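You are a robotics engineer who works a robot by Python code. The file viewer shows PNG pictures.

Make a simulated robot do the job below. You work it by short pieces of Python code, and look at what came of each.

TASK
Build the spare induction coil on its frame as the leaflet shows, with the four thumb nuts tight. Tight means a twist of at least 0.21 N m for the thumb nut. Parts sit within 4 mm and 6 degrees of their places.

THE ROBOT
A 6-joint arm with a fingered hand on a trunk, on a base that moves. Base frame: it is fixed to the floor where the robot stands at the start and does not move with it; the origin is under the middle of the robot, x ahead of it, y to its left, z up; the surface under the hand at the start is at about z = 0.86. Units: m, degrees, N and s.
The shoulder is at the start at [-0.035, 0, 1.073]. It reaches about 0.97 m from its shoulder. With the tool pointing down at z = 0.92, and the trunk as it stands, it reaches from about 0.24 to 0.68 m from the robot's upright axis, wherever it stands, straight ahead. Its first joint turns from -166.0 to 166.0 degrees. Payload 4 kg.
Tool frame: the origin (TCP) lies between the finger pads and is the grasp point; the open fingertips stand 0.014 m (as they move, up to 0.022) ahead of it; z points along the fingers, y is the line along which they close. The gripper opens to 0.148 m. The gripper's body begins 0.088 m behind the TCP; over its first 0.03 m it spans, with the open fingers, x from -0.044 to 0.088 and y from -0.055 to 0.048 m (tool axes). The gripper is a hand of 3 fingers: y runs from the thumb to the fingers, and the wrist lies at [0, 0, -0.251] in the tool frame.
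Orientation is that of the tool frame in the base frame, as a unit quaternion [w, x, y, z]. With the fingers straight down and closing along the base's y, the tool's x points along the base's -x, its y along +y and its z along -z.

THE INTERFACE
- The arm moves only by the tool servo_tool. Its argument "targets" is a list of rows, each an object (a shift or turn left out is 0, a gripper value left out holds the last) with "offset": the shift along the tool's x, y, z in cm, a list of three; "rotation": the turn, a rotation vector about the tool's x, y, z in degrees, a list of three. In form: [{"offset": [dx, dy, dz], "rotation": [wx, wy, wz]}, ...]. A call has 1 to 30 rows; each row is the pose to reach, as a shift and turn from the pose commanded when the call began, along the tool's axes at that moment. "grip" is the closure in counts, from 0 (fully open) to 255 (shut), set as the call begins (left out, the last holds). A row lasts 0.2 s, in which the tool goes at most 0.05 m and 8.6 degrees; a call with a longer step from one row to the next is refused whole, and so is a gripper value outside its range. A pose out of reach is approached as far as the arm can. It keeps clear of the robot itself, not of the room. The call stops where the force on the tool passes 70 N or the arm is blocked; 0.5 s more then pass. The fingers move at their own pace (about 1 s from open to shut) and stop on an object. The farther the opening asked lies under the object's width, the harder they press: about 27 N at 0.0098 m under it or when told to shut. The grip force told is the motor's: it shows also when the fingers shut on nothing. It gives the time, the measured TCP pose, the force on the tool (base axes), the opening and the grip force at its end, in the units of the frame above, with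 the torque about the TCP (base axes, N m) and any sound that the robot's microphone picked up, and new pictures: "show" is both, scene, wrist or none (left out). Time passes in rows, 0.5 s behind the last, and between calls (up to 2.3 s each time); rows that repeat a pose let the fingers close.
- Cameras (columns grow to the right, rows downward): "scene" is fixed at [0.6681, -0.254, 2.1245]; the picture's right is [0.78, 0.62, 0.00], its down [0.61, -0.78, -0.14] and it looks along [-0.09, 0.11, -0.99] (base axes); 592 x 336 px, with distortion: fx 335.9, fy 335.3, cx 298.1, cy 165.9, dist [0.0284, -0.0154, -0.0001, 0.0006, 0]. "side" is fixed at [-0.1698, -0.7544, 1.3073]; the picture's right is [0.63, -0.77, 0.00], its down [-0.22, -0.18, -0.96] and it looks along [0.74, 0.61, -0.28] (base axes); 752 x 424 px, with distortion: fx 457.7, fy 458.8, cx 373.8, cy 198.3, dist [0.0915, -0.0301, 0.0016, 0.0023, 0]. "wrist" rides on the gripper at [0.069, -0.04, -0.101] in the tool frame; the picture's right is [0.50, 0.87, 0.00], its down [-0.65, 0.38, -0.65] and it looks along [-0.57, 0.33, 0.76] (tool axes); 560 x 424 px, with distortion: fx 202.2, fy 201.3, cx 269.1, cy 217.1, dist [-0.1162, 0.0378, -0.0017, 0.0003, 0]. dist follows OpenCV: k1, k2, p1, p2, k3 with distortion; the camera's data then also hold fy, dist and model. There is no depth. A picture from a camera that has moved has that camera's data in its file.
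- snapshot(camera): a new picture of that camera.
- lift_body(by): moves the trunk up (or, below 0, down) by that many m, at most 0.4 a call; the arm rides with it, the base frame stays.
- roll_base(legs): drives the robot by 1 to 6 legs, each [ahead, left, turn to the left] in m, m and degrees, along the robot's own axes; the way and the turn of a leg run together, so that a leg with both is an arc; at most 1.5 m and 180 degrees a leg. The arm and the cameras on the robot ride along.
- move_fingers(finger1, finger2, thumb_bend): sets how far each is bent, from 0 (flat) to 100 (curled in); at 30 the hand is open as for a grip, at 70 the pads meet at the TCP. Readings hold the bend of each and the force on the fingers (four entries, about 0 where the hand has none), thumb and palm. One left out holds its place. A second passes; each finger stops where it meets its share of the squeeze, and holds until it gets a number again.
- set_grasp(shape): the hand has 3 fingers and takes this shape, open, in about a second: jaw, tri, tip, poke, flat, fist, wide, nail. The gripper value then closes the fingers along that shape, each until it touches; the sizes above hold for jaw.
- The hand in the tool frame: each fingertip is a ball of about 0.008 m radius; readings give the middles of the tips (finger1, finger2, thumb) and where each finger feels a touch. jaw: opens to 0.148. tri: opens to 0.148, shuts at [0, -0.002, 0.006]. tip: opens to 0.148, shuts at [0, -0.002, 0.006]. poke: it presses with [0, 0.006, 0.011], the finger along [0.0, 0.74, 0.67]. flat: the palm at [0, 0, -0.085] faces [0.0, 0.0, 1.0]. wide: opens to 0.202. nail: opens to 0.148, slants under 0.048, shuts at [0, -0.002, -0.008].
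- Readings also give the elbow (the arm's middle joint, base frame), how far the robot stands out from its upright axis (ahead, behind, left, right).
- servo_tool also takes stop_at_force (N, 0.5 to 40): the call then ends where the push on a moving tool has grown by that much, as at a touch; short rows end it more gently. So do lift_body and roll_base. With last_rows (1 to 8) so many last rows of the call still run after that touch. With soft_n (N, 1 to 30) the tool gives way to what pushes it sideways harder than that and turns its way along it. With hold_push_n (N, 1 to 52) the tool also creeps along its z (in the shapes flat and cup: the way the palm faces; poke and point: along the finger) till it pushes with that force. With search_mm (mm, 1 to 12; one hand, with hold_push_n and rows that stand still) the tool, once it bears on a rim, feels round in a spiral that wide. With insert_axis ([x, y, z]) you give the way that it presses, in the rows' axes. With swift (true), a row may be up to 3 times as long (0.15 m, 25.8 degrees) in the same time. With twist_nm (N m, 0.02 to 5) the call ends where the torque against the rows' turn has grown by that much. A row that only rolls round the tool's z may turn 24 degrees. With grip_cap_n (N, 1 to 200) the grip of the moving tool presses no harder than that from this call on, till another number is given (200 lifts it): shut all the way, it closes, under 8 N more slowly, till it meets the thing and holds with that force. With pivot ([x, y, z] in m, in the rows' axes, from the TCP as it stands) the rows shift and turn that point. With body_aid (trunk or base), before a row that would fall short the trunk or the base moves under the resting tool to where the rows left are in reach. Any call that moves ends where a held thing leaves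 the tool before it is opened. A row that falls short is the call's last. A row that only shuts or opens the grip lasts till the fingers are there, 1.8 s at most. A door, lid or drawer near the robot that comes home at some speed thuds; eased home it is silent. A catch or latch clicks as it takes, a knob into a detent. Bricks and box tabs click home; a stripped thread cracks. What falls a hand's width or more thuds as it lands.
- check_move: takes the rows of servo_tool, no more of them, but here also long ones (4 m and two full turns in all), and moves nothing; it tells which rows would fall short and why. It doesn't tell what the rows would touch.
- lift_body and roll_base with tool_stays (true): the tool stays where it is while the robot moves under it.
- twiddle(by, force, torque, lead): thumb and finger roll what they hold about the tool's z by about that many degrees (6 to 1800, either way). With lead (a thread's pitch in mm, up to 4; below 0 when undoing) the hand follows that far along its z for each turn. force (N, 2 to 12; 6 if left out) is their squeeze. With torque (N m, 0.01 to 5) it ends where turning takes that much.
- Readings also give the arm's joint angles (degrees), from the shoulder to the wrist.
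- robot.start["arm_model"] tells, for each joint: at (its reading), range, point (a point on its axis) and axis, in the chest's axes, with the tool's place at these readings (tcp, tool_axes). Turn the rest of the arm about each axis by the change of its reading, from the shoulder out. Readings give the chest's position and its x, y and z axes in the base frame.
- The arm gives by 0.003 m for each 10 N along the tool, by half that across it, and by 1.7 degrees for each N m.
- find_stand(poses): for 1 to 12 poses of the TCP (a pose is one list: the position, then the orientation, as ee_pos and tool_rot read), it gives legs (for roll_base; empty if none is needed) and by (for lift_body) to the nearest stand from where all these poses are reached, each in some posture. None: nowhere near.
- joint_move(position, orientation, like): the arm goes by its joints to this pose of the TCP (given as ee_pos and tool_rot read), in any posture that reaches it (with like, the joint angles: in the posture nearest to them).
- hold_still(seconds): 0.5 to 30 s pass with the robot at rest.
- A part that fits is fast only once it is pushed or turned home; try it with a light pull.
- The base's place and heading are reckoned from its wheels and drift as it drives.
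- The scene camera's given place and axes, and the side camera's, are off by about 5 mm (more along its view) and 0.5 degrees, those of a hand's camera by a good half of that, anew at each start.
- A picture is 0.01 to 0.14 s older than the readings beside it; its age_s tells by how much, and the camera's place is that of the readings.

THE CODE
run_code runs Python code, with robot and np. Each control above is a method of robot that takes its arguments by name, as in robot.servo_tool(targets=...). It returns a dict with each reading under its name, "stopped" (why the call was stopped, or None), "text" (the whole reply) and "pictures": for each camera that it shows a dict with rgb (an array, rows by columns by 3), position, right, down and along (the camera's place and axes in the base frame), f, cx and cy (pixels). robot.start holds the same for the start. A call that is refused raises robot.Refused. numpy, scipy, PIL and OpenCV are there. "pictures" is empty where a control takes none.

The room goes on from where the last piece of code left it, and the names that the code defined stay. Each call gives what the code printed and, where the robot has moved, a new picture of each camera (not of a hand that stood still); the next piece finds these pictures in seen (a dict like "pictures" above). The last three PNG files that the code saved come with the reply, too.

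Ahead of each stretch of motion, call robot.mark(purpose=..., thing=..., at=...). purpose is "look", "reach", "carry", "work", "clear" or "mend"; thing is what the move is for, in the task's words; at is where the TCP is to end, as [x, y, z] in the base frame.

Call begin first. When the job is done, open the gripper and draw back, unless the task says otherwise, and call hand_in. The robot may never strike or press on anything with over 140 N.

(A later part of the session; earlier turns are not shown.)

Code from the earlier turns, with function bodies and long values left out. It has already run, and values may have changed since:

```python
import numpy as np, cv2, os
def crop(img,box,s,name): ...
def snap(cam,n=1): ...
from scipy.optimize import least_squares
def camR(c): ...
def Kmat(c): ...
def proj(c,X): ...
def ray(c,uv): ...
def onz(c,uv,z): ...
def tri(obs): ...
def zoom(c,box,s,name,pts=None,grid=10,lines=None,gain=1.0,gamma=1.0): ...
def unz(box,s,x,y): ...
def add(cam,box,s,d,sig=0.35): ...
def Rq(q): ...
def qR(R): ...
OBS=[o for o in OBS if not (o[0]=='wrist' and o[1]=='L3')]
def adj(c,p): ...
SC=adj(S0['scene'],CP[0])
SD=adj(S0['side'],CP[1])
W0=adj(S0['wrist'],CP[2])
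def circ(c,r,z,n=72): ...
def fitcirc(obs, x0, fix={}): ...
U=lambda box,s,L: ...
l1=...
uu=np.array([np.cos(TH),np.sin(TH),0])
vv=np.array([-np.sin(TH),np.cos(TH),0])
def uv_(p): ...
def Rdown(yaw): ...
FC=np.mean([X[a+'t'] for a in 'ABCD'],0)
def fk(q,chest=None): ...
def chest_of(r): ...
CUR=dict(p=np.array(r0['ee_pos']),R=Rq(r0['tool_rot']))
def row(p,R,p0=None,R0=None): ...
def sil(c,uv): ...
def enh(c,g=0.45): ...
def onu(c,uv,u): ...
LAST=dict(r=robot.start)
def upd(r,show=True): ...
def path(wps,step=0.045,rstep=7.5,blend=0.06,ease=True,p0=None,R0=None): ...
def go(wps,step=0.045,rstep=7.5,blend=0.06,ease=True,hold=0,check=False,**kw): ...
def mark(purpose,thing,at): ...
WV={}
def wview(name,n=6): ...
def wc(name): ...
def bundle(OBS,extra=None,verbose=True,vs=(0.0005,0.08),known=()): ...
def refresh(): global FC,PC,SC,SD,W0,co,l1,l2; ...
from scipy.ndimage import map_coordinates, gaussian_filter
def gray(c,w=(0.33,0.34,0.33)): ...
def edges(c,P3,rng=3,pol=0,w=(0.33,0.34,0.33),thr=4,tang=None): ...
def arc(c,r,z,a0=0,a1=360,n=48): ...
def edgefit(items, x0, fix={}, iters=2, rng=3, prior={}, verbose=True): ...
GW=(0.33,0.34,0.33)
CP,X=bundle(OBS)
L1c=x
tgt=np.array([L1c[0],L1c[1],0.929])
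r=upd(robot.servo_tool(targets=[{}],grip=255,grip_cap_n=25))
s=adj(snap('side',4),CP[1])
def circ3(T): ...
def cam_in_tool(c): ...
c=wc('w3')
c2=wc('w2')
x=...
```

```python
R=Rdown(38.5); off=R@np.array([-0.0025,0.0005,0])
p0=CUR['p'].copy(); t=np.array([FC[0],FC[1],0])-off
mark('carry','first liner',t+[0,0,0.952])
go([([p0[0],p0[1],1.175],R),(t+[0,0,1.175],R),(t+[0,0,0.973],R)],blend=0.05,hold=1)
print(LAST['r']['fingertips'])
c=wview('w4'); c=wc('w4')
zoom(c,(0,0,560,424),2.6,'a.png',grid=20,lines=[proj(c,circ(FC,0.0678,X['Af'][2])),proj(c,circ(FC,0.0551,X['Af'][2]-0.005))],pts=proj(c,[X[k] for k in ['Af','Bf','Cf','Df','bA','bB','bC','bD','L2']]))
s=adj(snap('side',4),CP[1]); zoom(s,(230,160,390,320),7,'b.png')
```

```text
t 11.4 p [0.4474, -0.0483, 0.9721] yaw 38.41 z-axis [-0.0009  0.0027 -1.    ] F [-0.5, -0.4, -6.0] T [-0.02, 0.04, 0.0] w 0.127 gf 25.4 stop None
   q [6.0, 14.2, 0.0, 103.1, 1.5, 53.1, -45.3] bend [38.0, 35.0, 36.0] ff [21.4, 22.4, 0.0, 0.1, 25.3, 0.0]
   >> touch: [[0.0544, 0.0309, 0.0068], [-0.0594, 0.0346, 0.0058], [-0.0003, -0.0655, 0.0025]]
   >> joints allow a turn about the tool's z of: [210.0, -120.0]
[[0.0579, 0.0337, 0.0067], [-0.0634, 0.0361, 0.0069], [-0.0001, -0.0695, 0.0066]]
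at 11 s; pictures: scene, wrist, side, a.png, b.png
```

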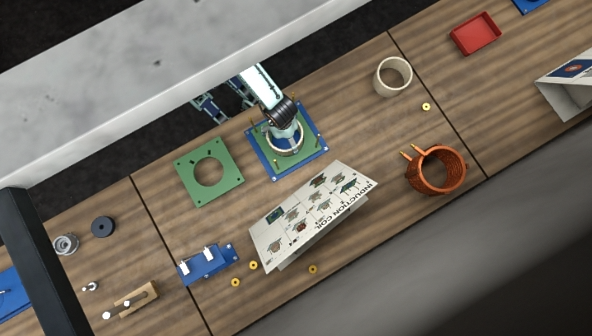

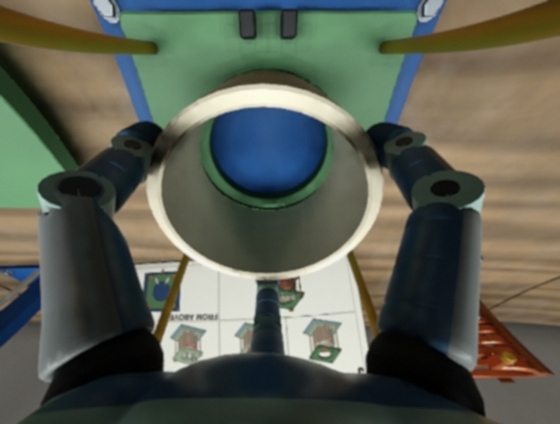

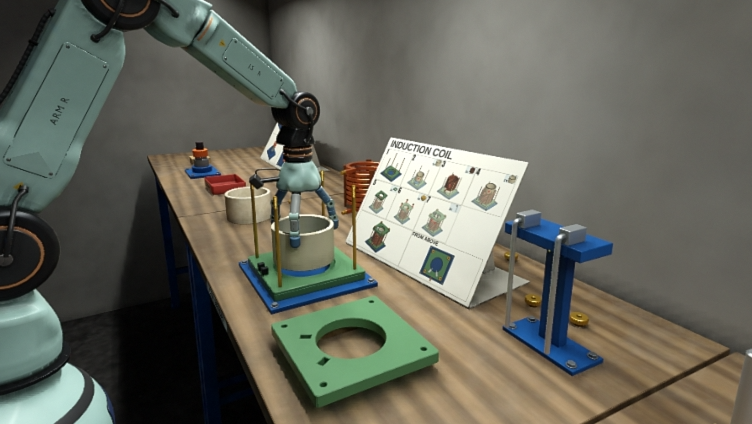

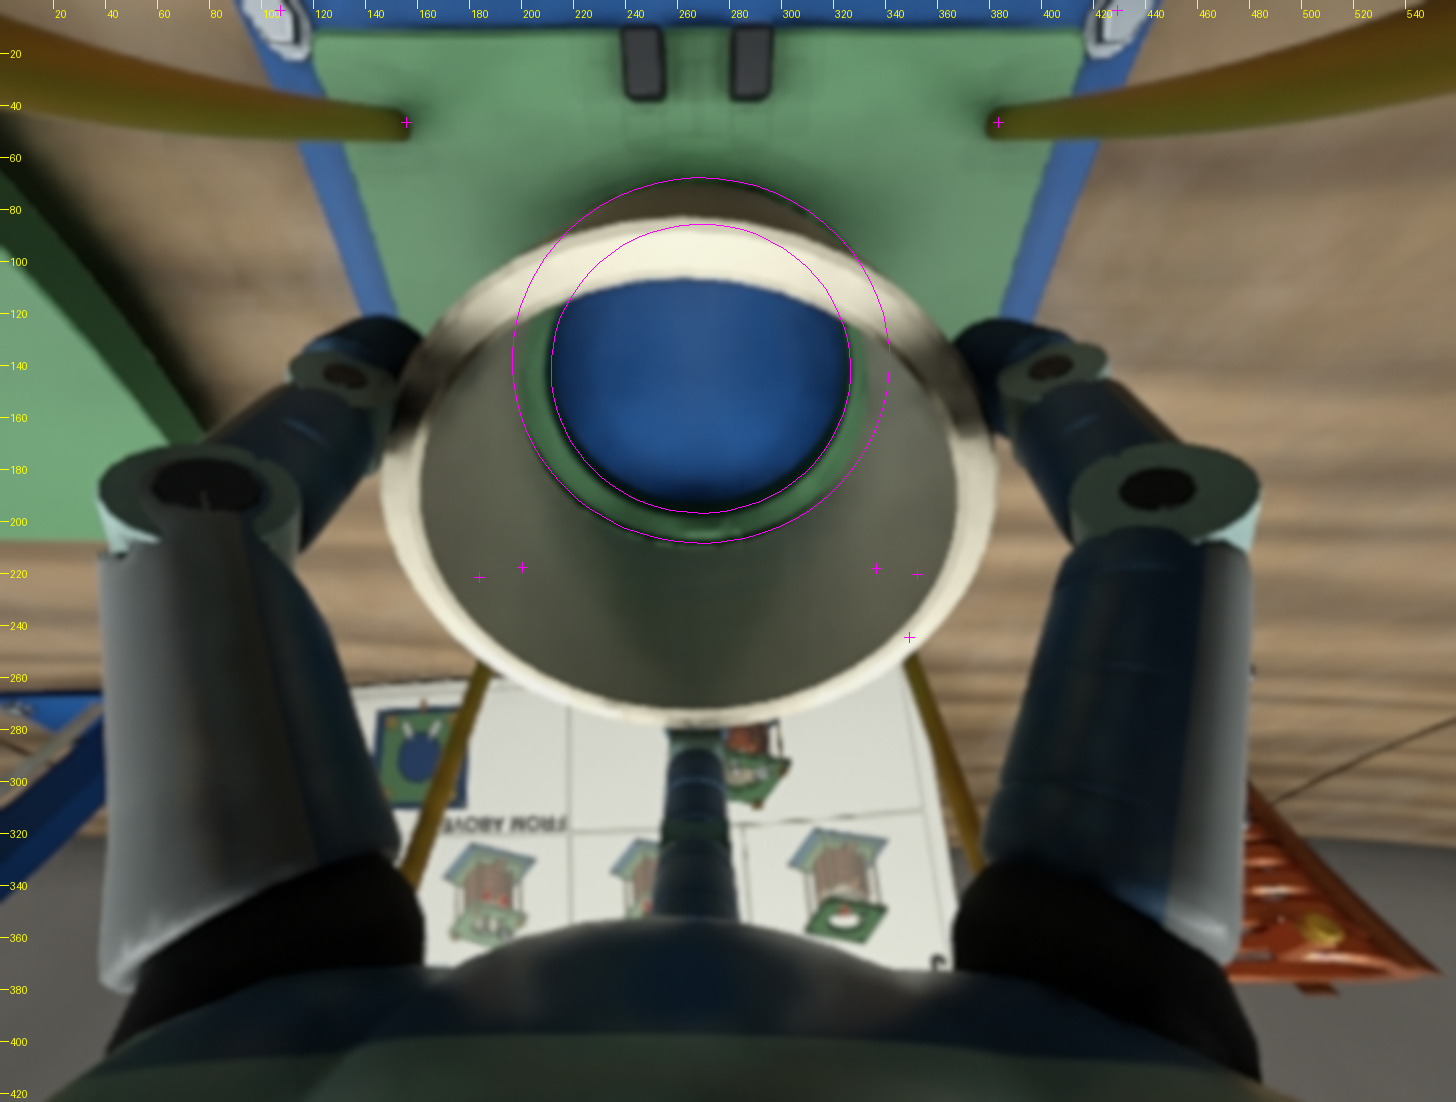

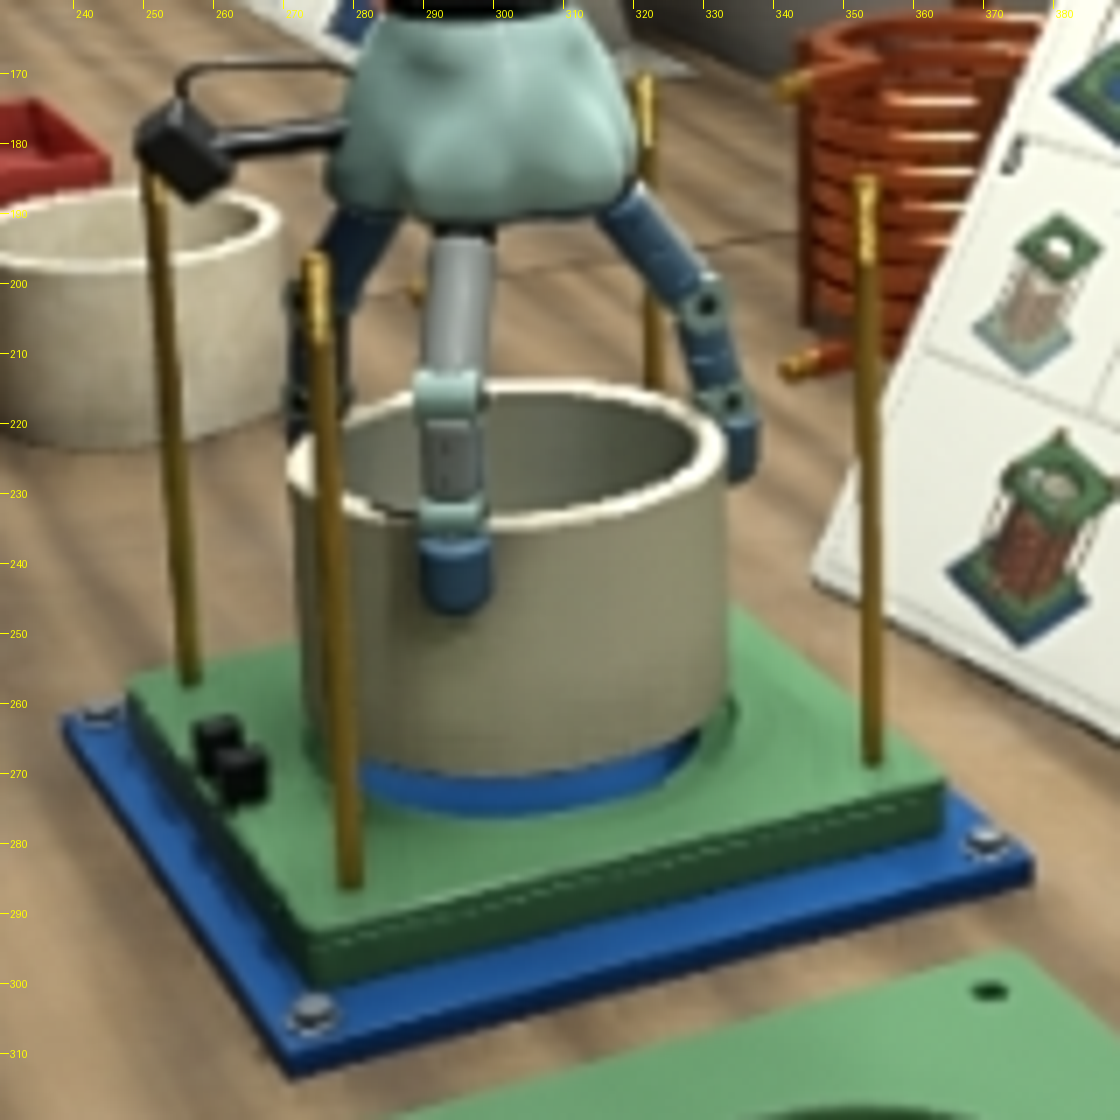

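```python
ZF=X['Af'][2]
c=wc('w4')
print('liner top, wrist'); xt=edgefit([(c,lambda x:arc(x,x[2],x[4],n=90),0,GW),(c,lambda x:arc(x,x[3],x[4],n=90),0,GW)],[0.449,-0.049,0.0655,0.0573,0.985],fix={2:0.0655},rng=4,iters=3)
print('liner bottom inner, wrist'); xb=edgefit([(c,lambda x:arc(x,x[2],x[3],-125,80,n=60),0,(1,-1,0.5))],[xt[0],xt[1],0.0575,xt[4]-0.0765],fix={2:0.0575},rng=3)
print('bore, wrist'); xs=edgefit([(c,lambda x:arc(x,x[2],x[3],-125,80,n=60),0,(0,1,0))],[FC[0],FC[1],0.0551,ZF-0.005],fix={3:ZF-0.005},rng=2.5)
print('liner top, side'); xt2=edgefit([(s,lambda x:arc(x,x[2],x[4],n=90),0,GW),(s,lambda x:arc(x,x[3],x[4],n=90),0,GW)],[0.450,-0.049,0.0655,0.0573,0.984],fix={2:0.0660},rng=1.5,iters=3)
print('seat side'); edgefit([(SD,lambda x:arc(x,x[2],x[3],-50,130),0,GW)],[FC[0],FC[1],0.068,ZF],fix={3:ZF},rng=0.8)
print('seat w1'); edgefit([(wc('w1'),lambda x:arc(x,x[2],x[3]),0,GW)],[FC[0],FC[1],0.069,ZF],fix={3:ZF},rng=1.0)
zoom(c,(130,20,400,300),4.5,'a.png',grid=20,lines=[proj(c,circ(xt,rr,xt[4])) for rr in xt[2:4]]+[proj(c,circ(xb,xb[2],xb[3])),proj(c,circ(xs,xs[2],xs[3]))])
zoom(s,(255,205,350,290),12,'b.png',lines=[proj(s,circ(xt2,rr,xt2[4])) for rr in xt2[2:4]]+[proj(s,circ(xt2,xt2[2],xt2[4]-0.0765)),proj(s,circ(FC,0.068,ZF))])
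```

```text
liner top, wrist
edges [80, 87] median 0.29 x [ 0.4479 -0.0497  0.0655  0.0573  0.9842]
liner bottom inner, wrist
edges [60] median 0.3 x [ 0.4469 -0.049   0.0575  0.9078]
bore, wrist
edges [60] median 0.03 x [ 0.4513 -0.0493  0.0565  0.8839]
liner top, side
edges [66, 86] median 0.32 x [ 0.4501 -0.0469  0.066   0.0585  0.9795]
seat side
edges [45] median 0.02 x [ 0.4486 -0.0503  0.0679  0.8889]
seat w1
edges [48] median 0.09 x [ 0.4499 -0.0477  0.0687  0.8889]
at 11 s; pictures: a.png, b.png
```

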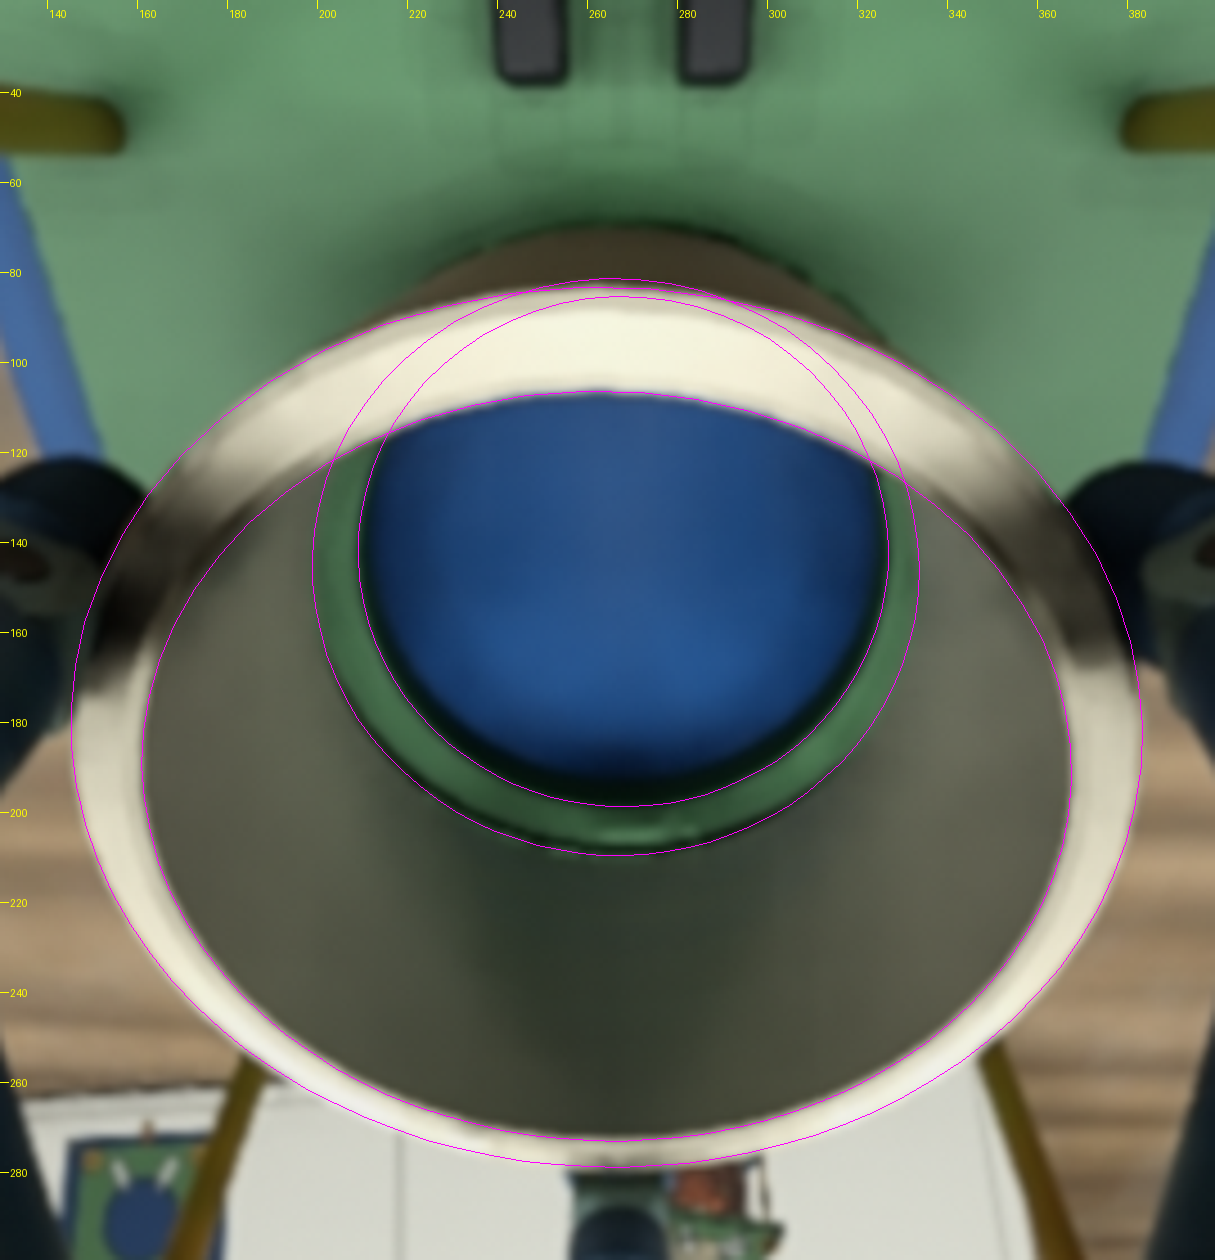

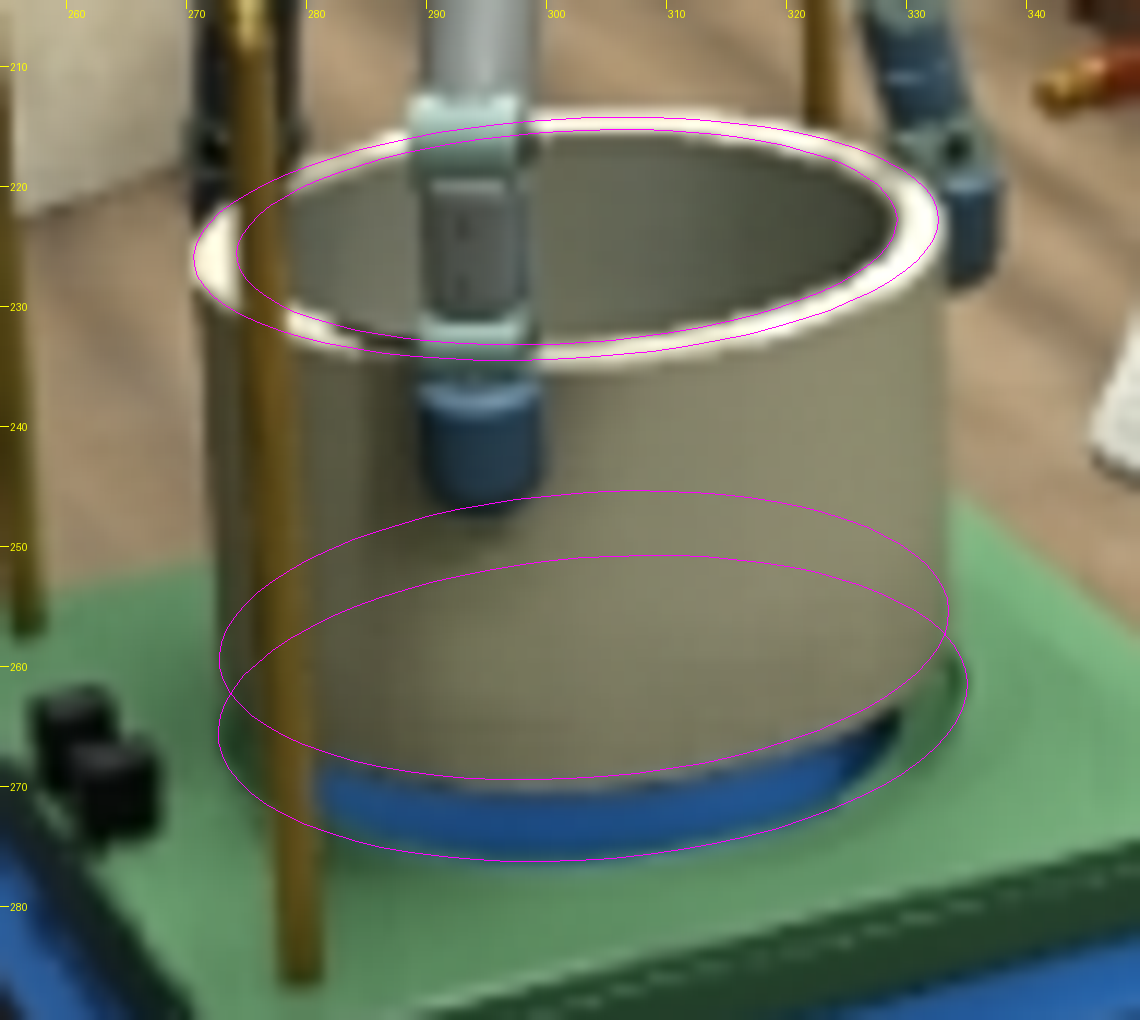

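```python
p=CUR['p']+0.0021*uu+0.001*vv
mark('carry','first liner',[p[0],p[1],0.952])
go([([p[0],p[1],0.964],R),([p[0],p[1],0.946],R)],step=0.004,ease=False,blend=0.002,stop_at_force=5)
s=adj(snap('side',4),CP[1]); zoom(s,(255,205,350,290),12,'b.png',lines=[proj(s,circ(FC,0.068,ZF))])
```

```text
t 13.3 p [0.4516, -0.0471, 0.9547] yaw 38.41 z-axis [-0.0018  0.0009 -1.    ] F [-0.7, 1.0, -4.6] T [0.01, -0.02, -0.01] w 0.127 gf 24.7 stop stopped in row 7: the force on the tool changed by as much as was asked; the commanded pose now lies on the row's line, as far along as the tool got
   q [5.9, 16.0, 0.0, 103.5, 1.4, 50.8, -45.2] bend [38.0, 35.0, 36.0] ff [22.1, 21.7, 0.1, 0.1, 26.2, 0.0]
   >> touch: [[0.0528, 0.0301, 0.0068], [-0.0609, 0.0333, 0.0063], [-0.0003, -0.0668, 0.001]]
   >> joints allow a turn about the tool's z of: [210.0, -120.0]
   >> stopped in row 7: the force on the tool changed by as much as was asked; the commanded pose now lies on the row's line, as far along as the tool got
at 13 s; pictures: scene, wrist, side, b.png
```

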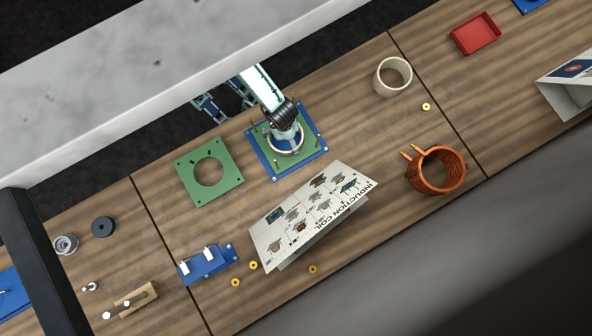

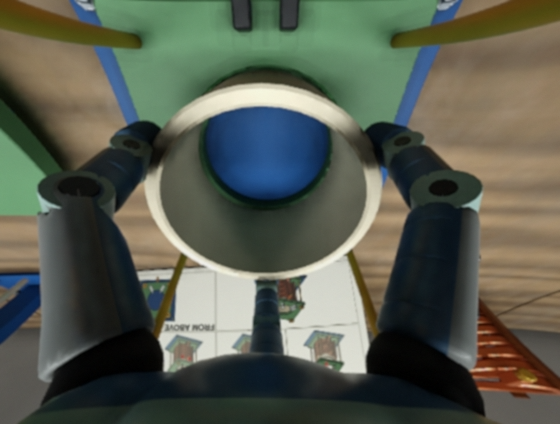

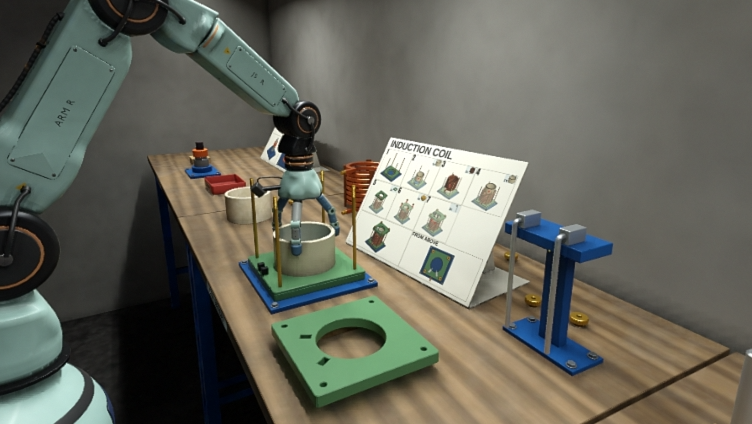

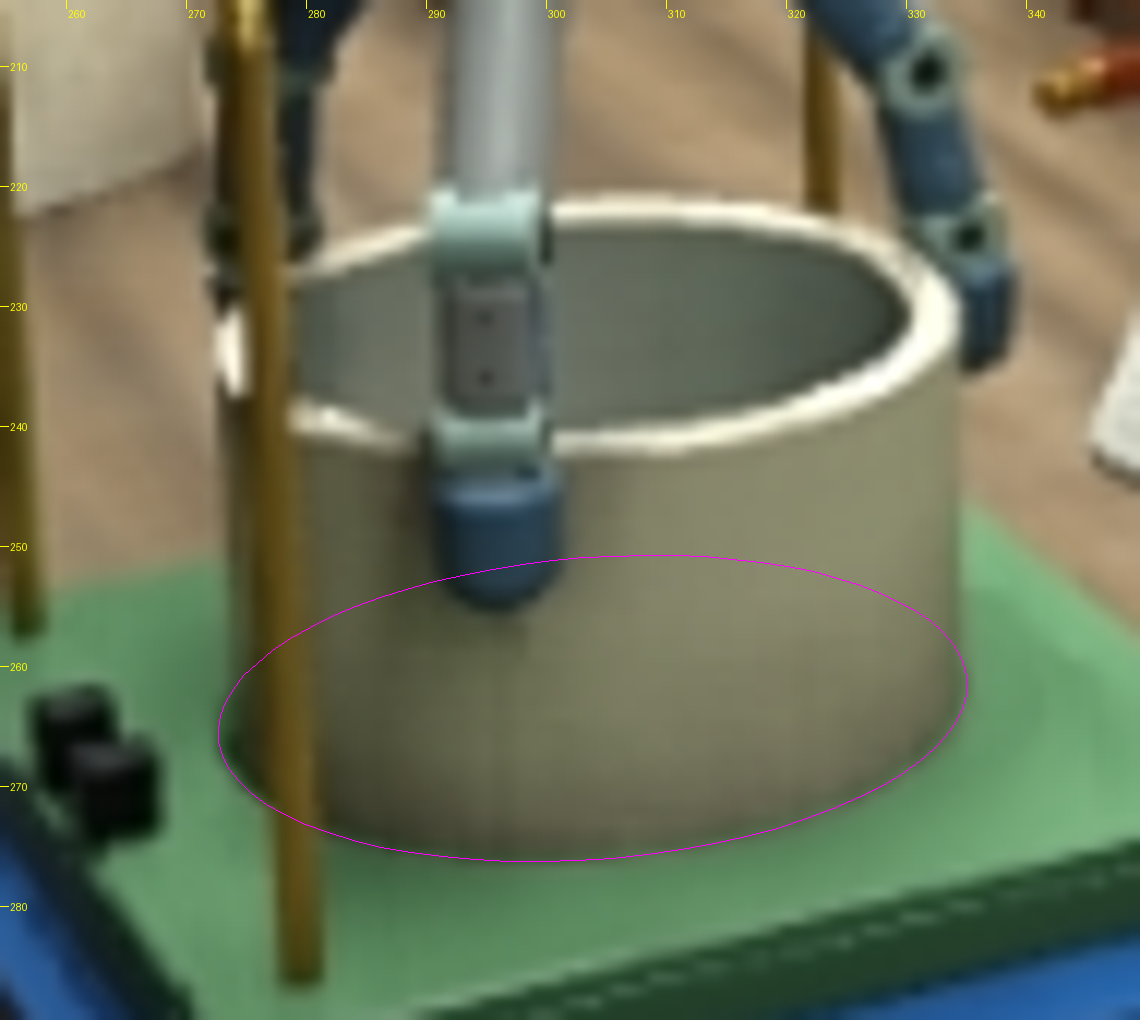

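```python
mark('work','first liner',[CUR['p'][0],CUR['p'][1],0.951])
r=upd(robot.servo_tool(targets=[{}]*5,hold_push_n=9))
s=adj(snap('side',4),CP[1]); zoom(s,(255,205,350,290),12,'b.png',lines=[proj(s,circ(FC,0.068,ZF))]+[proj(s,circ(FC,0.066,ZF-0.005+0.0765))])
c=wview('w5'); c=wc('w5'); zoom(c,(130,20,400,300),4.5,'a.png',grid=20,gamma=0.7)
```

```text
t 14.5 p [0.4513, -0.046, 0.9527] yaw 38.46 z-axis [ 0.0009  0.0018 -1.    ] F [-2.9, 3.2, 4.6] T [0.0, -0.02, -0.07] w 0.1269 gf 24.5 stop None
   q [5.9, 16.2, 0.0, 103.5, 1.4, 50.6, -45.1] bend [38.0, 35.0, 37.0] ff [22.2, 19.4, 0.0, 0.0, 25.8, 0.1]
   >> mean force: [-2.37, 2.57, 0.93]
   >> touch: [[0.0535, 0.0296, 0.0071], [-0.0614, 0.0312, 0.0066], [0.0001, -0.0659, 0.0016]]
   >> joints allow a turn about the tool's z of: [210.0, -120.0]
at 15 s; pictures: scene, wrist, side, b.png, a.png
```

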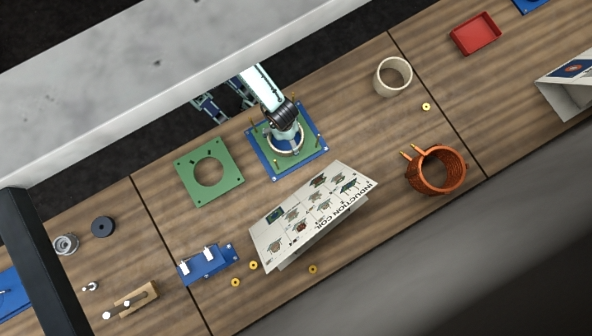

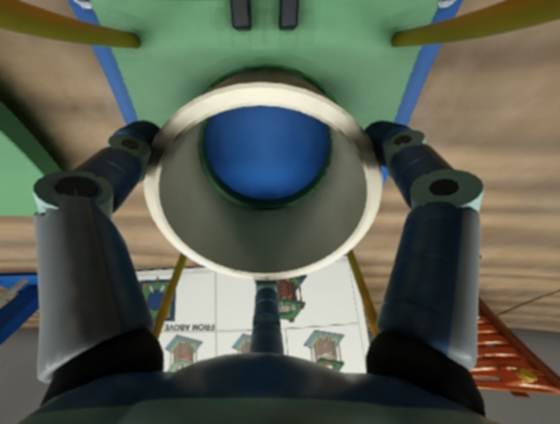

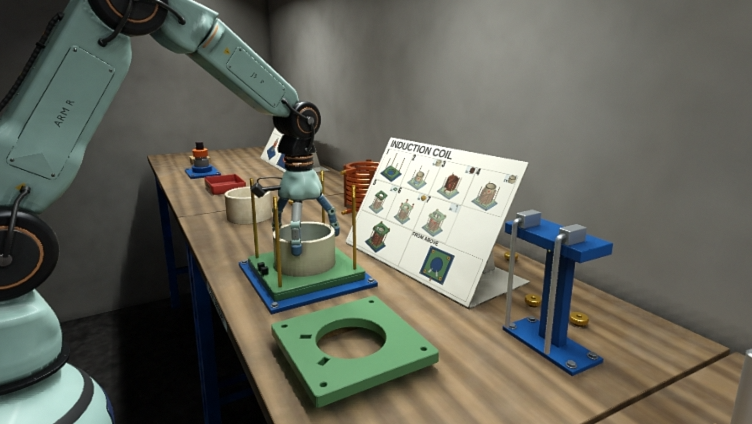

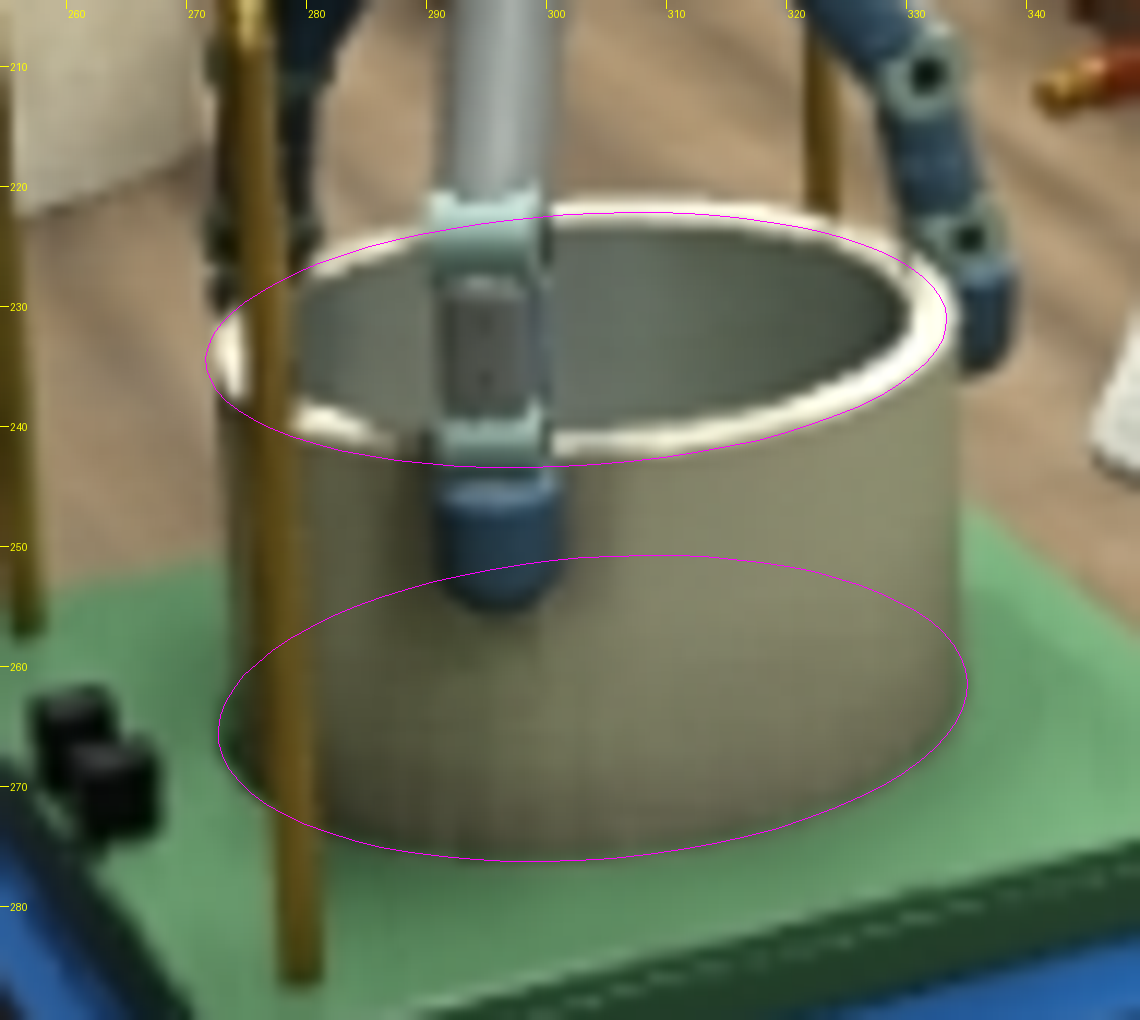

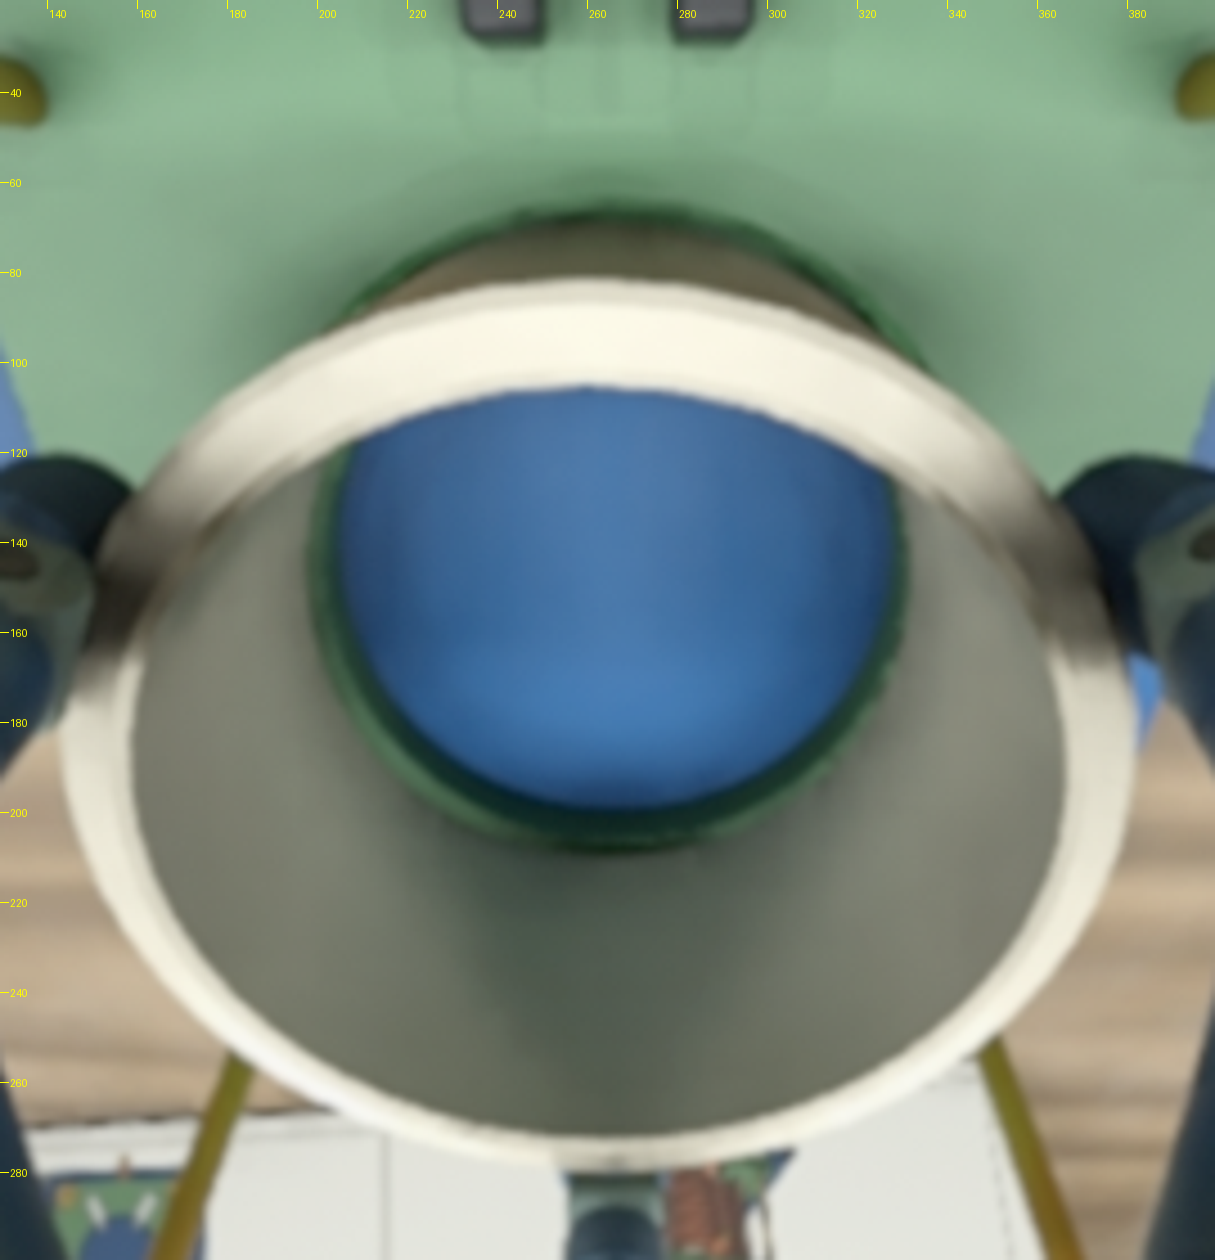

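```python
p=CUR['p'].copy()
mark('clear','first liner',[p[0],p[1],1.17])
upd(robot.servo_tool(targets=[{}],grip=0),show=False)
go([([p[0],p[1],1.17],R)])
c=wview('w6'); c=wc('w6'); s=adj(snap('side',6),CP[1])
zoom(s,(255,205,350,290),12,'b.png',lines=[proj(s,circ(FC,0.068,ZF))]+[proj(s,circ(FC,0.066,ZF-0.004+0.077))])
zoom(c,(180,0,390,230),6,'a.png',grid=10,pts=proj(c,[X[k] for k in ['Af','At','Bf','Bt','Cf','Ct','Df','Dt','bA','bB','bD','bC','L2']]))
for p_ in [(170.5,308),(173,310),(179.5,307)]: print('far leg foot',uv_(onz(SD,p_,0)[0]))
ZT=0.8625
print('edge',[uv_(q) for q in onz(SC,[(130,175),(387,31),(230,336),(488,178)],ZT)],[uv_(q) for q in onz(SD,[(177,217),(148,155),(271,423)],ZT)])
for u in (0.265,0.275,0.285): print(u,[onu(SD,p_,u) for p_ in [(190,290),(194,290),(207,424),(203,424)]])
```

```text
t 18.5 p [0.4517, -0.0487, 1.1666] yaw 38.46 z-axis [ 0.0009  0.0018 -1.    ] F [0.6, 0.6, 0.5] T [0.01, 0.0, 0.02] w 0.1481 gf 0.0 stop None
   q [6.6, 6.5, 0.0, 80.9, 1.3, 82.9, -45.1] bend [30.0, 30.0, 30.0] ff [0.1, 0.1, 0.1, 0.0, 0.0, 0.0]
   >> joints allow a turn about the tool's z of: [210.0, -120.0]
far leg foot [0.257  1.8256]
far leg foot [0.2663 1.7948]
far leg foot [0.3012 1.8118]
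edge [array([ 0.2535, -0.4571]), array([0.2519, 0.7005]), array([ 0.949 , -0.4057]), array([0.9494, 0.7037])] [array([0.2441, 0.6916]), array([0.2492, 1.8488]), array([ 0.2424, -0.2723])]
0.265 [array([0.265 , 0.7809, 0.5733]), array([0.265 , 0.6626, 0.626 ]), array([0.265 , 0.6831, 0.1139]), array([0.265 , 0.816 , 0.0114])]
0.275 [array([0.275 , 0.8852, 0.5242]), array([0.275 , 0.7589, 0.5804]), array([0.275 , 0.7808, 0.0339]), array([ 0.275 ,  0.9227, -0.0754])]
0.285 [array([0.285 , 0.9895, 0.475 ]), array([0.285 , 0.8553, 0.5349]), array([ 0.285 ,  0.8786, -0.046 ]), array([ 0.285 ,  1.0294, -0.1623])]
at 19 s; pictures: scene, wrist, side, b.png, a.png
```

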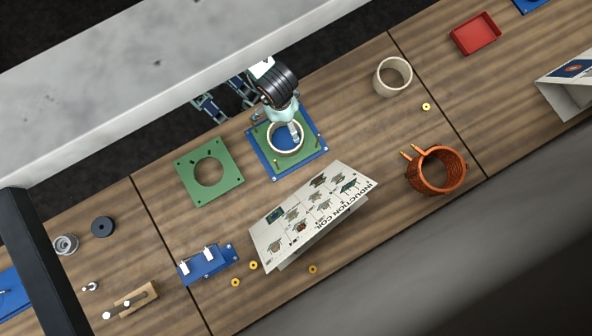

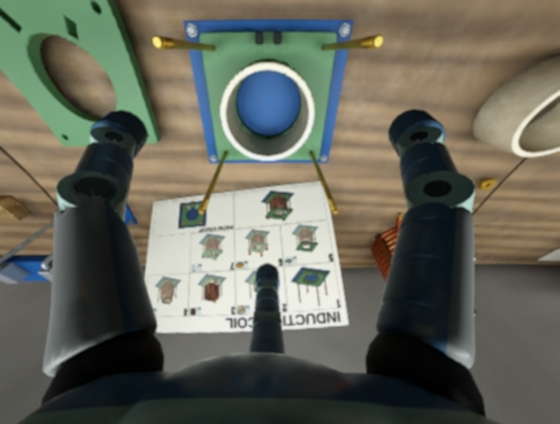

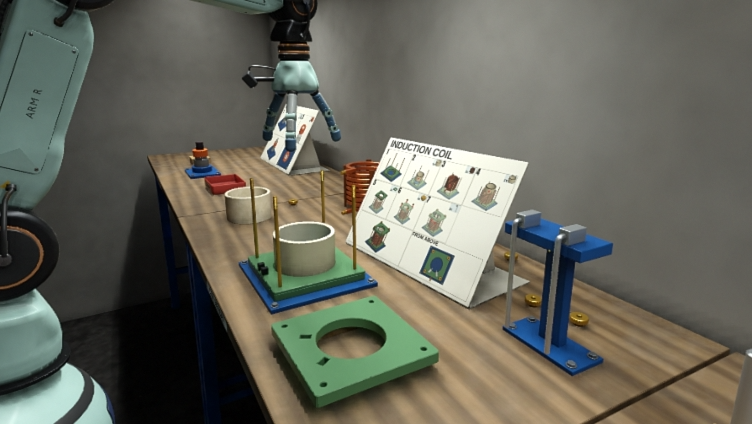

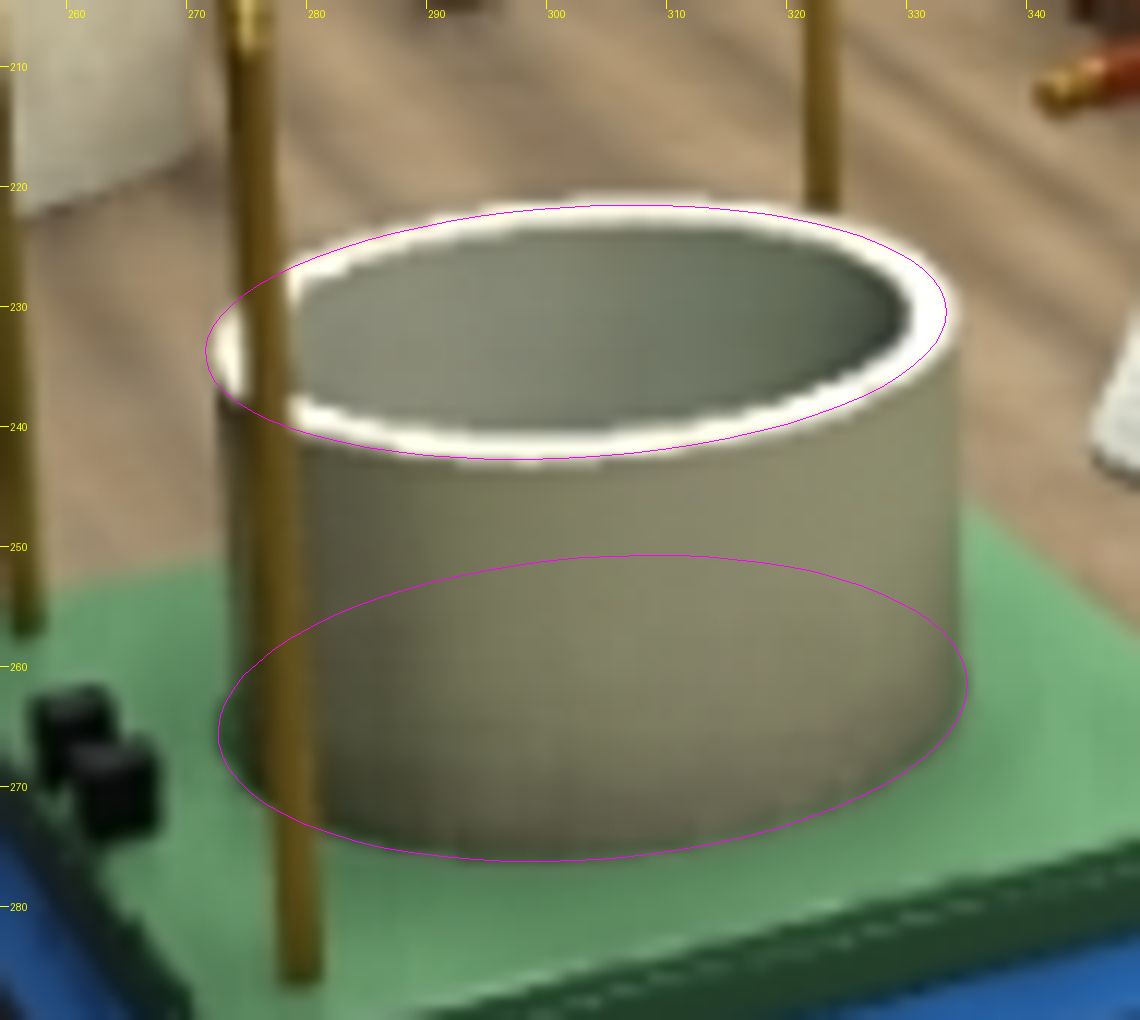

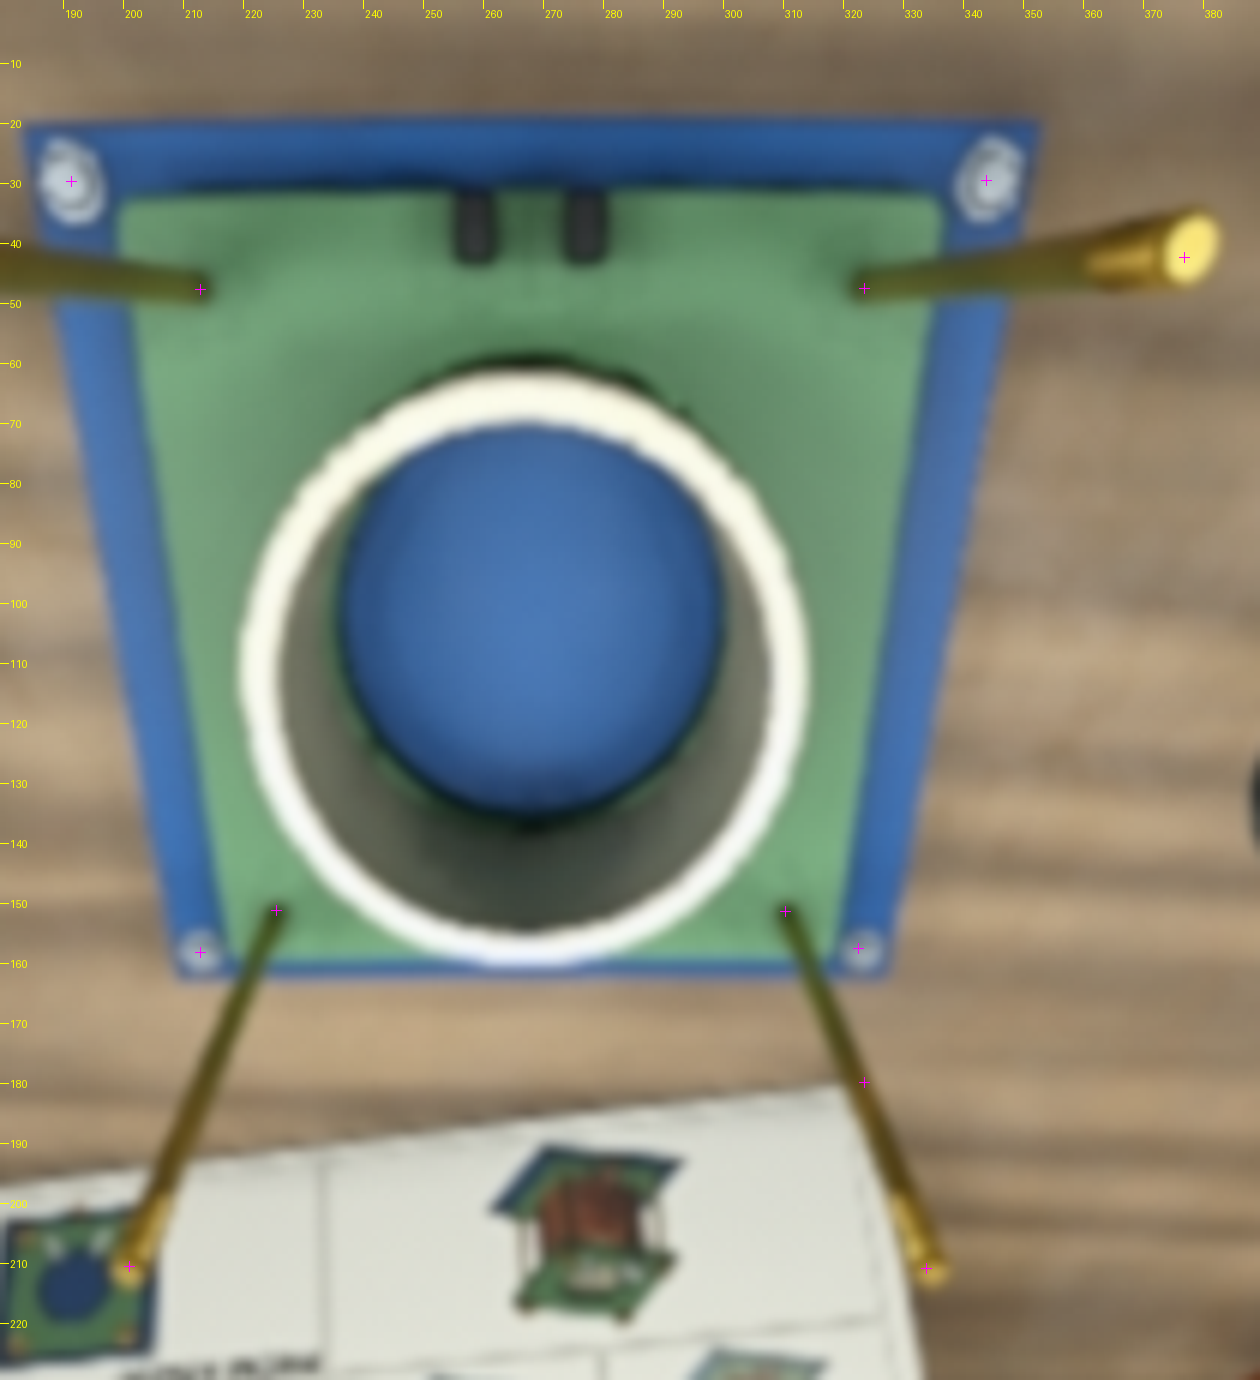

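```python
add('w6',(180,0),6,dict(Bt=(1191,249),Ct=(931,1273),Dt=(129,1274),Af=(200,288),Bf=(865,288),Cf=(786,912),Df=(276,912),bA=(72,181),bB=(989,178),bC=(861,949),bD=(200,951)),0.35)
zoom(c,(0,0,180,160),7,'a.png',grid=10,pts=proj(c,[X[k] for k in ['At','hB','hC','hD','sA','sB']]))
def arct(x,r,n=90):
    P=arc(x,r,x[4],n=n); P[:,2]+=(P[:,0]-x[0])*x[5]+(P[:,1]-x[1])*x[6]; return P
sc=adj(snap('scene',6),CP[0])
x=edgefit([(cc,lambda x:arct(x,x[2]),0,GW) for cc in (c,s)]+[(cc,lambda x:arct(x,x[3]),0,GW) for cc in (c,s)],[FC[0]+.001,FC[1]-.001,0.0665,0.0568,0.9625,0,0],rng=1.5)
x=edgefit([(cc,lambda x:arct(x,x[2]),0,GW) for cc in (wc('w1'),wc('w2'),SD)]+[(cc,lambda x:arct(x,x[3]),0,GW) for cc in (wc('w1'),wc('w2'),SD)],[0.5402,0.198,0.0665,0.0568,0.94,0,0],rng=1.5)
print(FC,ZF)
```

```text
edges [90, 63, 90, 75] median 0.15 x [ 0.4511 -0.0496  0.0667  0.058   0.9623 -0.0057 -0.0079]
edges [47, 83, 68, 43, 83, 65] median 0.21 x [0.5404 0.1986 0.0661 0.0578 0.9392 0.0048 0.0021]
[ 0.4506 -0.0479  1.0734] 0.8888887239299321
at 19 s; pictures: a.png
```

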